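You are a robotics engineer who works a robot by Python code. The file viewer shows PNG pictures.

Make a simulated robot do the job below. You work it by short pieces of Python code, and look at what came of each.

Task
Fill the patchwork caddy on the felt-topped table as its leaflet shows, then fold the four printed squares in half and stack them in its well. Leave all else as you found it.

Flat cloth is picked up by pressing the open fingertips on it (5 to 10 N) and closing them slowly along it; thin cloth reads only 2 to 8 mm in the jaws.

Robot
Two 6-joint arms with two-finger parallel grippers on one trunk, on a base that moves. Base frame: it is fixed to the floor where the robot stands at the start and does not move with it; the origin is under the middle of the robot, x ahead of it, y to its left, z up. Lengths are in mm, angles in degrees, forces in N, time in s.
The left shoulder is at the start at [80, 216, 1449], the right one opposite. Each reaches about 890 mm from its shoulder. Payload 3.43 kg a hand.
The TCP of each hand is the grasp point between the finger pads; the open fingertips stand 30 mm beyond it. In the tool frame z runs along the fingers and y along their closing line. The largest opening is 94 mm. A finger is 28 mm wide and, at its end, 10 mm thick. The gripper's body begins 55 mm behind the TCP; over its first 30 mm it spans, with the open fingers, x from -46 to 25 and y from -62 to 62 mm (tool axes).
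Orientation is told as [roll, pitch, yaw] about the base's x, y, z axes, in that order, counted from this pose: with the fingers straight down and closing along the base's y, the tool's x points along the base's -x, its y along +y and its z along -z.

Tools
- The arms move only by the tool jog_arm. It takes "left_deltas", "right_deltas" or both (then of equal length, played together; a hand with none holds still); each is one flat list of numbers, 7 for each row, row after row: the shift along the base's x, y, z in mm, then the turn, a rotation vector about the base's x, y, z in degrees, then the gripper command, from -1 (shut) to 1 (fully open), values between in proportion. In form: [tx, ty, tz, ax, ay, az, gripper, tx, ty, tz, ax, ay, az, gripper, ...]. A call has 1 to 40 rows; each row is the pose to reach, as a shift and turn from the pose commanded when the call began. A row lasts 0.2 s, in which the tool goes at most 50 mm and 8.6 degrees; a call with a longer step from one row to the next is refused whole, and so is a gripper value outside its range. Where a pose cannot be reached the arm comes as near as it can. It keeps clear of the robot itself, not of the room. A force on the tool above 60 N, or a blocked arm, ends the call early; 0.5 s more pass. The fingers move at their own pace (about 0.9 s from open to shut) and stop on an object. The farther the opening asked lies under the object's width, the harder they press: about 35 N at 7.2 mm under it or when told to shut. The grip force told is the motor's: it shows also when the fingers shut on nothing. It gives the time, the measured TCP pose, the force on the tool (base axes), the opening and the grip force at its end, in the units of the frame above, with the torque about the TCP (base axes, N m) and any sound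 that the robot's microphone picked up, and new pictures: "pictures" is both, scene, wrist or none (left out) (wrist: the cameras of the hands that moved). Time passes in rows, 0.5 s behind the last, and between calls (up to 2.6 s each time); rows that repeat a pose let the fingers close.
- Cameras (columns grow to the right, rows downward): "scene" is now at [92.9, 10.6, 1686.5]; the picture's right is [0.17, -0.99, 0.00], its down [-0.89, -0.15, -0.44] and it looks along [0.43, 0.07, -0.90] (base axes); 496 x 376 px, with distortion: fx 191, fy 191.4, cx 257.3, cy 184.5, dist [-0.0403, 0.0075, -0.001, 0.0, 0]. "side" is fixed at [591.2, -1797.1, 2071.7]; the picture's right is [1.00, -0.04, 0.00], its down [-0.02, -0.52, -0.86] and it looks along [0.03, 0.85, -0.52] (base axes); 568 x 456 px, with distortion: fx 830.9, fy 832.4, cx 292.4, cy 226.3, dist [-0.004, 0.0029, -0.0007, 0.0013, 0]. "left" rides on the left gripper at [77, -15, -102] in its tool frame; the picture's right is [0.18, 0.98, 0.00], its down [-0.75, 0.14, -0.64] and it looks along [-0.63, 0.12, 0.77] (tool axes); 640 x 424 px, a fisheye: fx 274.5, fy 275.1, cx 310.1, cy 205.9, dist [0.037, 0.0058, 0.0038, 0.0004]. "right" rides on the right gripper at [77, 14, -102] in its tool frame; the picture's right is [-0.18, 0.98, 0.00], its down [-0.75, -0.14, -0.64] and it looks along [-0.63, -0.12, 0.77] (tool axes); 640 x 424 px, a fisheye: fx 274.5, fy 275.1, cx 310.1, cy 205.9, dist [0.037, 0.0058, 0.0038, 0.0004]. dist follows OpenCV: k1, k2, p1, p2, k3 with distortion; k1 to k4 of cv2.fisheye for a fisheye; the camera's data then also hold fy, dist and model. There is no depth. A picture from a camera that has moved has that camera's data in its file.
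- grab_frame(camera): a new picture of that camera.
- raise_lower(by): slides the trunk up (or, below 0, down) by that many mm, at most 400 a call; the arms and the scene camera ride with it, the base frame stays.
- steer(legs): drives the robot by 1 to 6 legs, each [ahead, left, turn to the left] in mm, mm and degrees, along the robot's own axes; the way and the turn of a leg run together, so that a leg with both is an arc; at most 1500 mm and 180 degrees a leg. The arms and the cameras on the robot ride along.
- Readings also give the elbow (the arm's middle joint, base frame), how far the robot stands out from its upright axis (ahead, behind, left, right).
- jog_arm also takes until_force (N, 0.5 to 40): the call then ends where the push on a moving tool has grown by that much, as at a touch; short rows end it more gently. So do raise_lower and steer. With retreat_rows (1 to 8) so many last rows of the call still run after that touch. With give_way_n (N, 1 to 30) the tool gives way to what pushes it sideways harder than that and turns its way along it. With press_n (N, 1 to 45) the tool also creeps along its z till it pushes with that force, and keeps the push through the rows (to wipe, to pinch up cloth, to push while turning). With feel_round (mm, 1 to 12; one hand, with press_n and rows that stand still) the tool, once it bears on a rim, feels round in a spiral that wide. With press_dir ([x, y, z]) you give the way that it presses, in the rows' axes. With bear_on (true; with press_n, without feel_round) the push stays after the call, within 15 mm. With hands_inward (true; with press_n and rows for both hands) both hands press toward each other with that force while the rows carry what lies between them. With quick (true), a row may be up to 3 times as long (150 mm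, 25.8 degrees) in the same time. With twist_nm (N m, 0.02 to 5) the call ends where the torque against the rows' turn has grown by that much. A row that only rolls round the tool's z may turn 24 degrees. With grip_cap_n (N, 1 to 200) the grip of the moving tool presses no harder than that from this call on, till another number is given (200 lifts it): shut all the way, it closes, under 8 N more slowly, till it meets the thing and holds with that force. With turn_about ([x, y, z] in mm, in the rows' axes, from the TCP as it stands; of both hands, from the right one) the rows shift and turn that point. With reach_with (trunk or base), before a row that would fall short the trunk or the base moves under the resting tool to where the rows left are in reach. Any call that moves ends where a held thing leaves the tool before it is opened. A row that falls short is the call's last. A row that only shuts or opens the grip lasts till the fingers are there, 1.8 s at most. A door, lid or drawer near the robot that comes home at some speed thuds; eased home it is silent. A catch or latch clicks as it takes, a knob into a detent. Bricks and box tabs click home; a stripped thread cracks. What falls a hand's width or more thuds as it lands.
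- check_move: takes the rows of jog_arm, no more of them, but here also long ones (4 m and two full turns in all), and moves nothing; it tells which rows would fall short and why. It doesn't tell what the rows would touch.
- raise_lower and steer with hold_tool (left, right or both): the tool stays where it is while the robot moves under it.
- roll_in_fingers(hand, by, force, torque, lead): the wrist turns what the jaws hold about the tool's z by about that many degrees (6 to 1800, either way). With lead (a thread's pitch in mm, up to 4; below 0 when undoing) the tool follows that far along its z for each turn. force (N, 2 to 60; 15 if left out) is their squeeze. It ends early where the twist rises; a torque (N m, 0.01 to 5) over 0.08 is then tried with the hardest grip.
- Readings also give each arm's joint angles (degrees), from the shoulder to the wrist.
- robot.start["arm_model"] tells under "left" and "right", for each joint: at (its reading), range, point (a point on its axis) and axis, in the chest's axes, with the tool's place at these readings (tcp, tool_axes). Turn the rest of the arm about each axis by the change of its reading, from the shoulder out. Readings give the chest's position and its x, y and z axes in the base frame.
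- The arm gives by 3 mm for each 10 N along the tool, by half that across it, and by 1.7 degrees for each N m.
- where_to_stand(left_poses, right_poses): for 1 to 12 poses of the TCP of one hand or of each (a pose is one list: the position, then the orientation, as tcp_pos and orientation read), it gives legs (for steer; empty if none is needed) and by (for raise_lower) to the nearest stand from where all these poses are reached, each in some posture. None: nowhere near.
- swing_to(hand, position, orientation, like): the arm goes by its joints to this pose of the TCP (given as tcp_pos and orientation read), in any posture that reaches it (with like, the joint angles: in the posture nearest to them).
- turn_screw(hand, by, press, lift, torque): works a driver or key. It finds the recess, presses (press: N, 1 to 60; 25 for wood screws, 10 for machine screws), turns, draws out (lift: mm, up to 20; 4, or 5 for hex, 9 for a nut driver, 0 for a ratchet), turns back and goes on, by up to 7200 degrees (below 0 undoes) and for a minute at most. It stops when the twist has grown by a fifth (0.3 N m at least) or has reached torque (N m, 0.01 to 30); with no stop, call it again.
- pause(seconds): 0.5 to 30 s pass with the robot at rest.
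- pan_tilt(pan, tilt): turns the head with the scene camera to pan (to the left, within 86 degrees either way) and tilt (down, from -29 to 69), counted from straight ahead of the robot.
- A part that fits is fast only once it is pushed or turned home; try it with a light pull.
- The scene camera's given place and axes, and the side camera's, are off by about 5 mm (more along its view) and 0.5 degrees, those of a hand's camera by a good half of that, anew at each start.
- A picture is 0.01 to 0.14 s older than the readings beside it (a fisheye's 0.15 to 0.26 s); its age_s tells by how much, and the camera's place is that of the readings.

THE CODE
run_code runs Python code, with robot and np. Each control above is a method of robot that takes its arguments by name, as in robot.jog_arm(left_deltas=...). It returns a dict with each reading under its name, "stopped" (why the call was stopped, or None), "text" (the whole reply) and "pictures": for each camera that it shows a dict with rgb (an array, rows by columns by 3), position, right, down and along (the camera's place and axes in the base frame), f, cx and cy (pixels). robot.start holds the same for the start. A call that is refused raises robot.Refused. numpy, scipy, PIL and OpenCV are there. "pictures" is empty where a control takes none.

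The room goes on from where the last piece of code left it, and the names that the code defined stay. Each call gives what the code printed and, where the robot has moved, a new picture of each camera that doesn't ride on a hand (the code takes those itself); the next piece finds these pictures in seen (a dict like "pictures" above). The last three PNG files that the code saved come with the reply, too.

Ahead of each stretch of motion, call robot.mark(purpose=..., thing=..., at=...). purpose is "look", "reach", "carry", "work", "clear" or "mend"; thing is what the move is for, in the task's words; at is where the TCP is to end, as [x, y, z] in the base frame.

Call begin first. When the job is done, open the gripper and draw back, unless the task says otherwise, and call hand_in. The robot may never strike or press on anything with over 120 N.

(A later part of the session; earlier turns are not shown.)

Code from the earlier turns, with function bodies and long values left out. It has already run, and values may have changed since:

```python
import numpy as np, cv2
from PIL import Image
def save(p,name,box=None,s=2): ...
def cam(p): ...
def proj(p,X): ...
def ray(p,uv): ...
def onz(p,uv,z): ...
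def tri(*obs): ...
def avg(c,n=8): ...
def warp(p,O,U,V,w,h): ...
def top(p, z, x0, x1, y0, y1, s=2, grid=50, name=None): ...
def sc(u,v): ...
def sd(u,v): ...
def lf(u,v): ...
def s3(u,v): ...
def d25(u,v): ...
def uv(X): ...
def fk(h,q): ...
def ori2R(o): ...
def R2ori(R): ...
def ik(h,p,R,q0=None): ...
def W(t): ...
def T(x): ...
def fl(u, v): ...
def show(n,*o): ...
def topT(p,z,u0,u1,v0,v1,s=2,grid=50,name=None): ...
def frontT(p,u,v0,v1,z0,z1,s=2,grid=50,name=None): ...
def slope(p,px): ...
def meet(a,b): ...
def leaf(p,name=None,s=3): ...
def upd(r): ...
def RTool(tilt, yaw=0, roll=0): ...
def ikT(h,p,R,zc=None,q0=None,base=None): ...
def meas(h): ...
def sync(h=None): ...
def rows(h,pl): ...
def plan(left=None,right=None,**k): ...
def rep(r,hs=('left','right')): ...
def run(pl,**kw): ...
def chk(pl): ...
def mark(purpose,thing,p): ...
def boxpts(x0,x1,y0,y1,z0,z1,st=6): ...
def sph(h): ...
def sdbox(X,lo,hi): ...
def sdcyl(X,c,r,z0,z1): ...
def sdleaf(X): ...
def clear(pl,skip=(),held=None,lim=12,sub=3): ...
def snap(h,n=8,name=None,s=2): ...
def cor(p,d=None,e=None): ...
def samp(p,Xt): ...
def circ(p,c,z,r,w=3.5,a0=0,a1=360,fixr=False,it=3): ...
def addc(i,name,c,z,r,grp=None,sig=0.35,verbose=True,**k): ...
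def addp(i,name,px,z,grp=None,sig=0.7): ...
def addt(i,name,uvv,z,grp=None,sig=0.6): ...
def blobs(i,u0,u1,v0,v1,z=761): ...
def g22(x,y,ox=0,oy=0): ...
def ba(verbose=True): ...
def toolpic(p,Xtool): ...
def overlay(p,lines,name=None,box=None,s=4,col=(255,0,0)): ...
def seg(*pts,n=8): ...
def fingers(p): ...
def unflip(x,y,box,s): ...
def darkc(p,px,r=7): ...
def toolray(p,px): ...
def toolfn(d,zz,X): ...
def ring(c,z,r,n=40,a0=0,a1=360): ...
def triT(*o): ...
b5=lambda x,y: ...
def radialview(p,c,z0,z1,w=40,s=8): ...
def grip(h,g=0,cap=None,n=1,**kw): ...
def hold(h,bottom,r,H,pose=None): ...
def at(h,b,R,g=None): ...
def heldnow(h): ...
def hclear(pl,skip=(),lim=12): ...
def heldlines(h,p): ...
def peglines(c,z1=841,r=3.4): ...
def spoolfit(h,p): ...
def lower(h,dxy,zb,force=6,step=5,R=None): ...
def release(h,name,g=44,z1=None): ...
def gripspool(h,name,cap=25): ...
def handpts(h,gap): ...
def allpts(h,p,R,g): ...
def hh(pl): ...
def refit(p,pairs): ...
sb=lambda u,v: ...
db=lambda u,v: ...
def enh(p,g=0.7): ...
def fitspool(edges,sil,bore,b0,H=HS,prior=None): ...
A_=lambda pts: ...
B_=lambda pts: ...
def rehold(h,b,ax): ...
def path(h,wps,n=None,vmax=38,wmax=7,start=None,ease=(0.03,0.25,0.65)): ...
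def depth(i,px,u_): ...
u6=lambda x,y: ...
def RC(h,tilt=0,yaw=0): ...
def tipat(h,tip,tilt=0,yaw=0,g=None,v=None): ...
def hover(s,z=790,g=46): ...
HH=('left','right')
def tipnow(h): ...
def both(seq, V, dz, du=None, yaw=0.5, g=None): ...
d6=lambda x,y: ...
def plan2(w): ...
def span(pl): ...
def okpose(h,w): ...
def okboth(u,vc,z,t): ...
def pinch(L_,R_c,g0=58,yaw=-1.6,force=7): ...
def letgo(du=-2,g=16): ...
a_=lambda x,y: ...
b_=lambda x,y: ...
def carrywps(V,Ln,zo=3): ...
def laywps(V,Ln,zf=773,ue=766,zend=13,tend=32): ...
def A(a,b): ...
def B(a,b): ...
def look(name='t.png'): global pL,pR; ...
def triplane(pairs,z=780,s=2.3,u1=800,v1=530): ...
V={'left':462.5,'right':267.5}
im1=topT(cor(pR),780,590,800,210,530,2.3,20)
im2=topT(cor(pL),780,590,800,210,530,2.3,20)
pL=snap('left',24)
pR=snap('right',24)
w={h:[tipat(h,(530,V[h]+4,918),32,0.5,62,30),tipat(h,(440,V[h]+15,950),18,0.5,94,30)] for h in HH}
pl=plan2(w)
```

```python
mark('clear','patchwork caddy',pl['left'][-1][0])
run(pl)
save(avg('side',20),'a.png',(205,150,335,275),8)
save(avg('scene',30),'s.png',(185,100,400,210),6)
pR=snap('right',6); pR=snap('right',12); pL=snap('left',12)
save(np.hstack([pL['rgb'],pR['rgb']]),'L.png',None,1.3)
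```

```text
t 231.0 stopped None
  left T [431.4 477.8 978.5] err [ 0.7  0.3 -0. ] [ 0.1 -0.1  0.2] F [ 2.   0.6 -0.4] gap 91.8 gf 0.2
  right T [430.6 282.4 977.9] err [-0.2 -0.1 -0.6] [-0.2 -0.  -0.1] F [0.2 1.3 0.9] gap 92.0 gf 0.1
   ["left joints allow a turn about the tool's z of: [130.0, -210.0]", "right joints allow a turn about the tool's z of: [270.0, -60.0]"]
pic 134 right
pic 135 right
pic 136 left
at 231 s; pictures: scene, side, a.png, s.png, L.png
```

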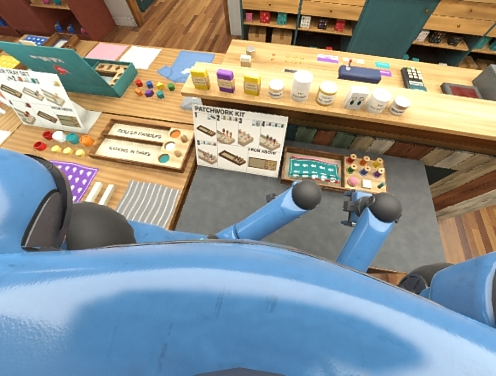

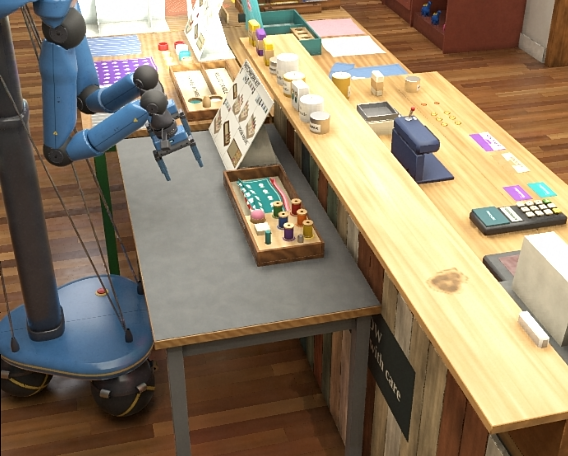

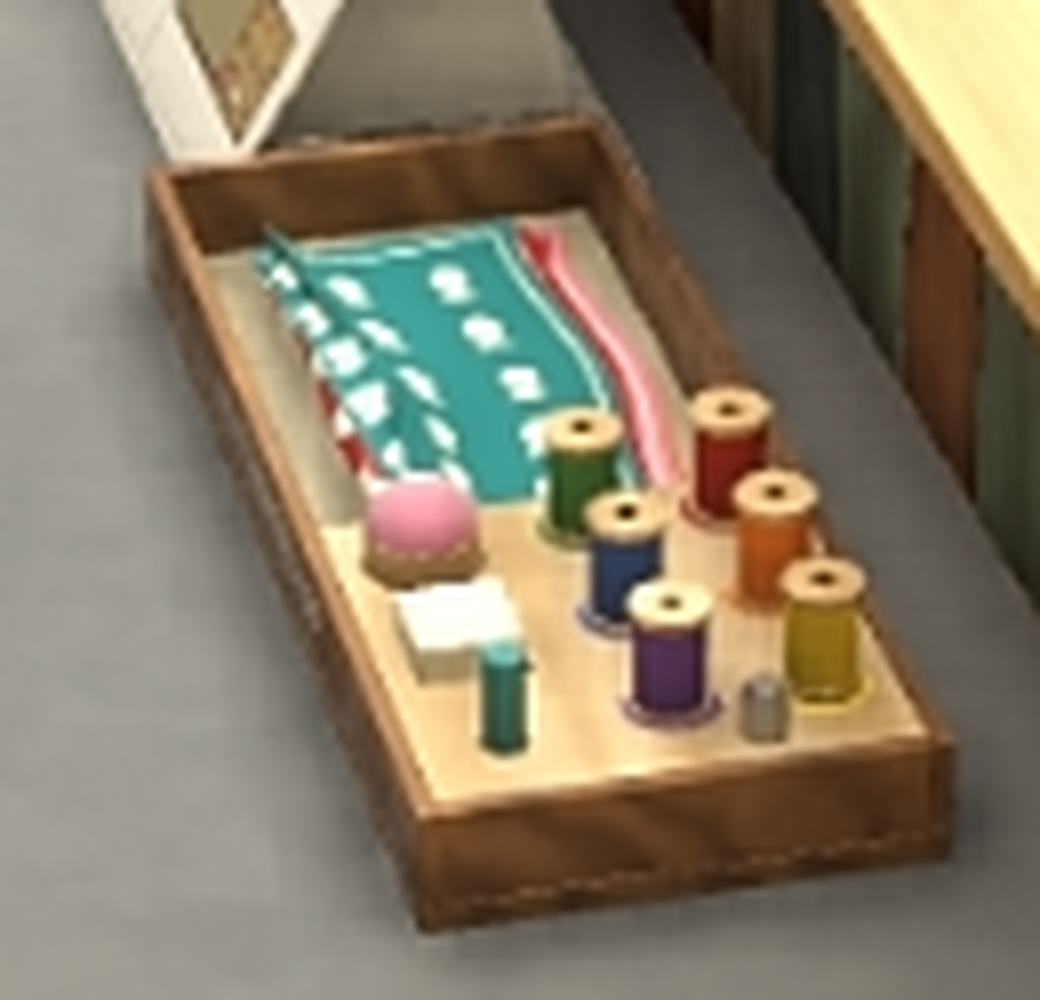

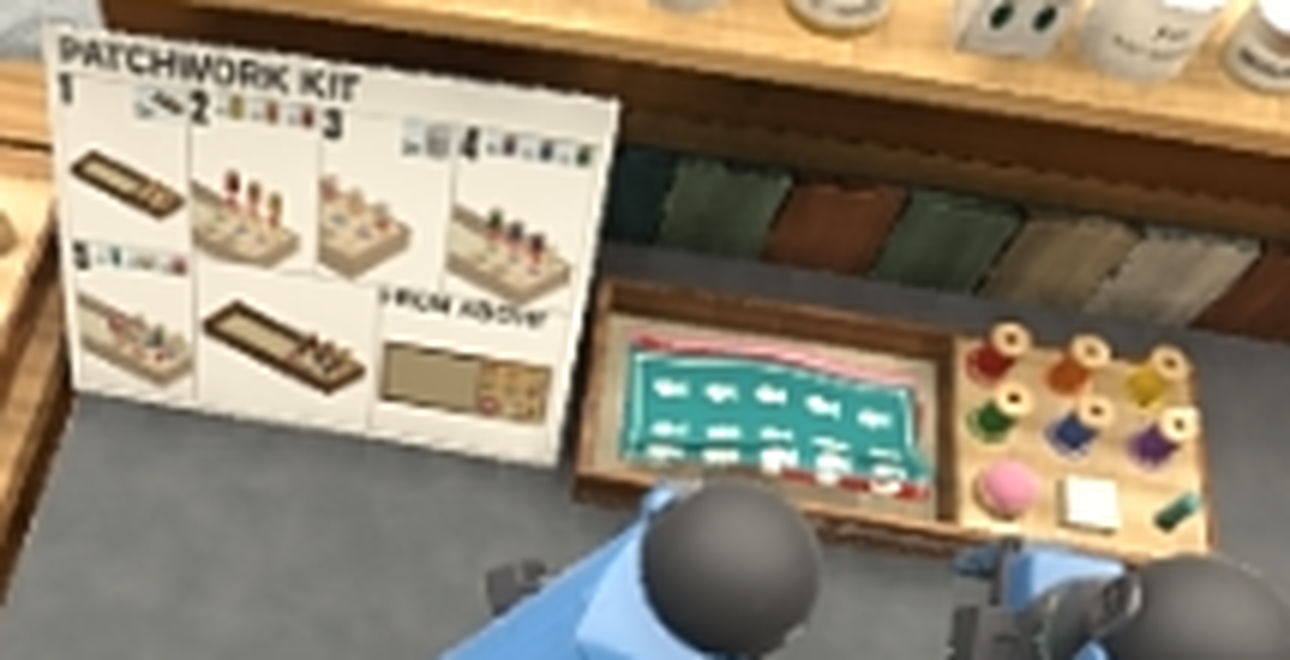

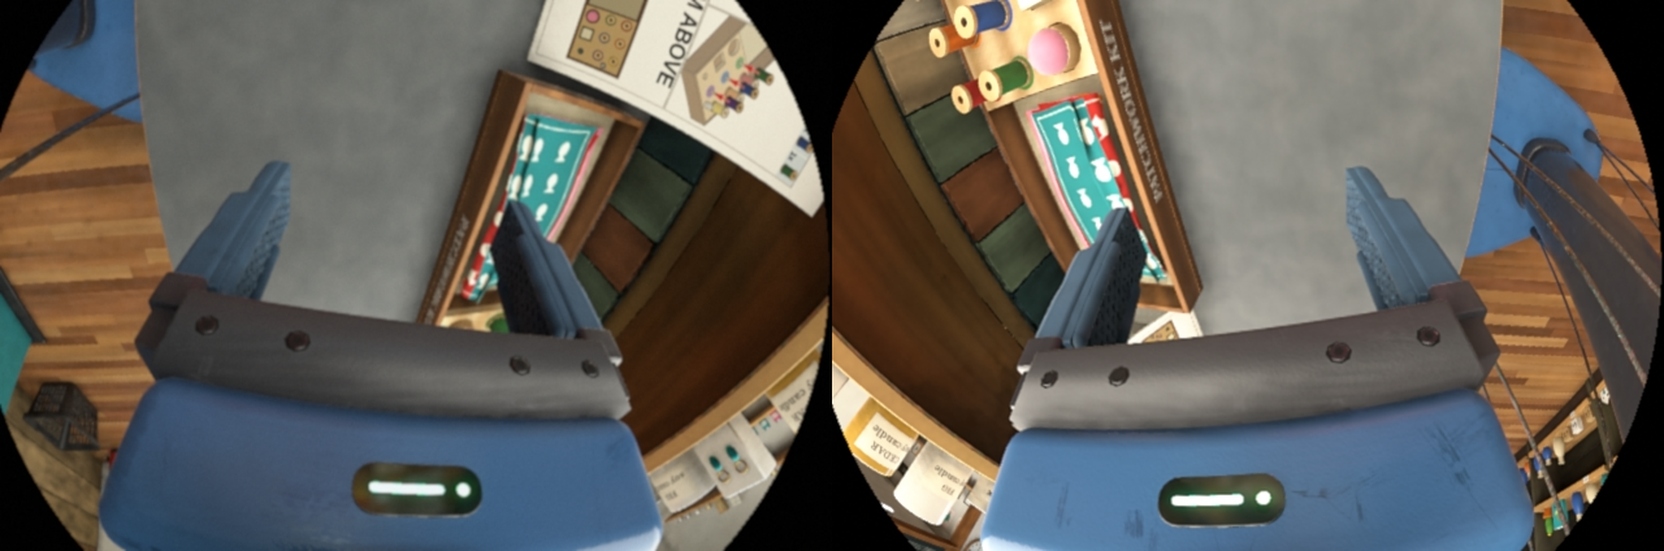

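```python
a=robot.start['pictures']['side']['rgb']; b=avg('side',8)['rgb']
d=np.abs(cv2.GaussianBlur(a.astype(np.float32),(0,0),1)-cv2.GaussianBlur(b.astype(np.float32),(0,0),1)).max(2)
d=np.repeat(np.clip(d*3,0,255).astype(np.uint8)[...,None],3,2)
save(np.hstack([a,b,d]),'cmp.png',None,1)
```

```text
at 231 s; pictures: cmp.png
```

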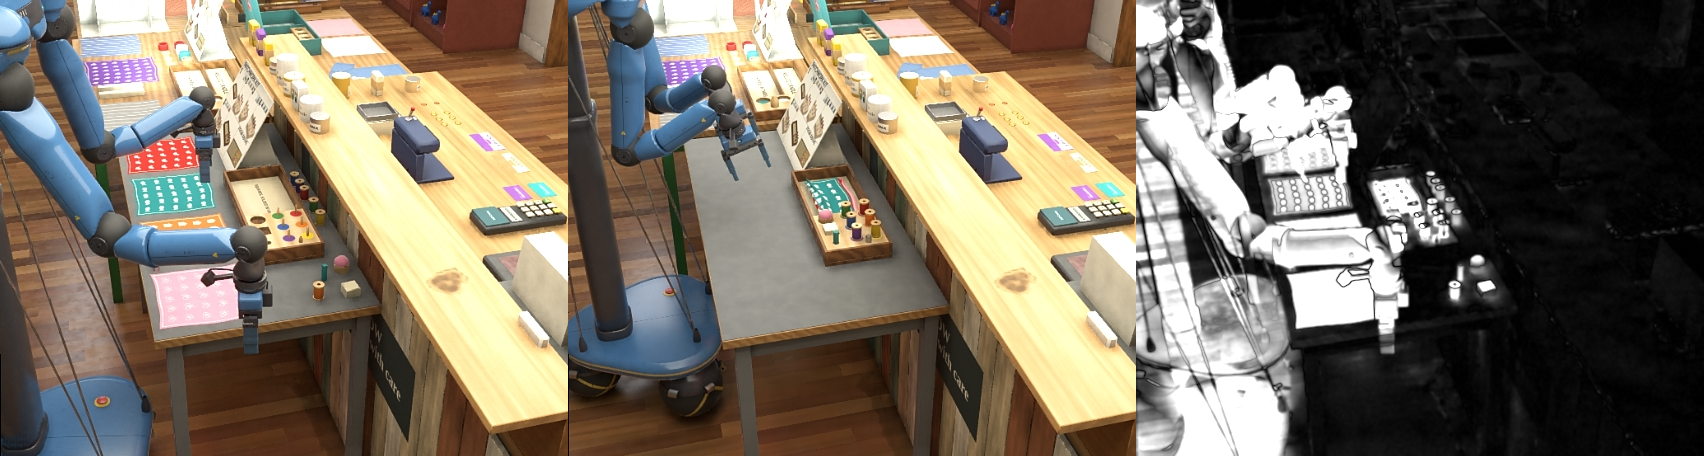

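Request:
hand_in()

```text
Handed in.
```

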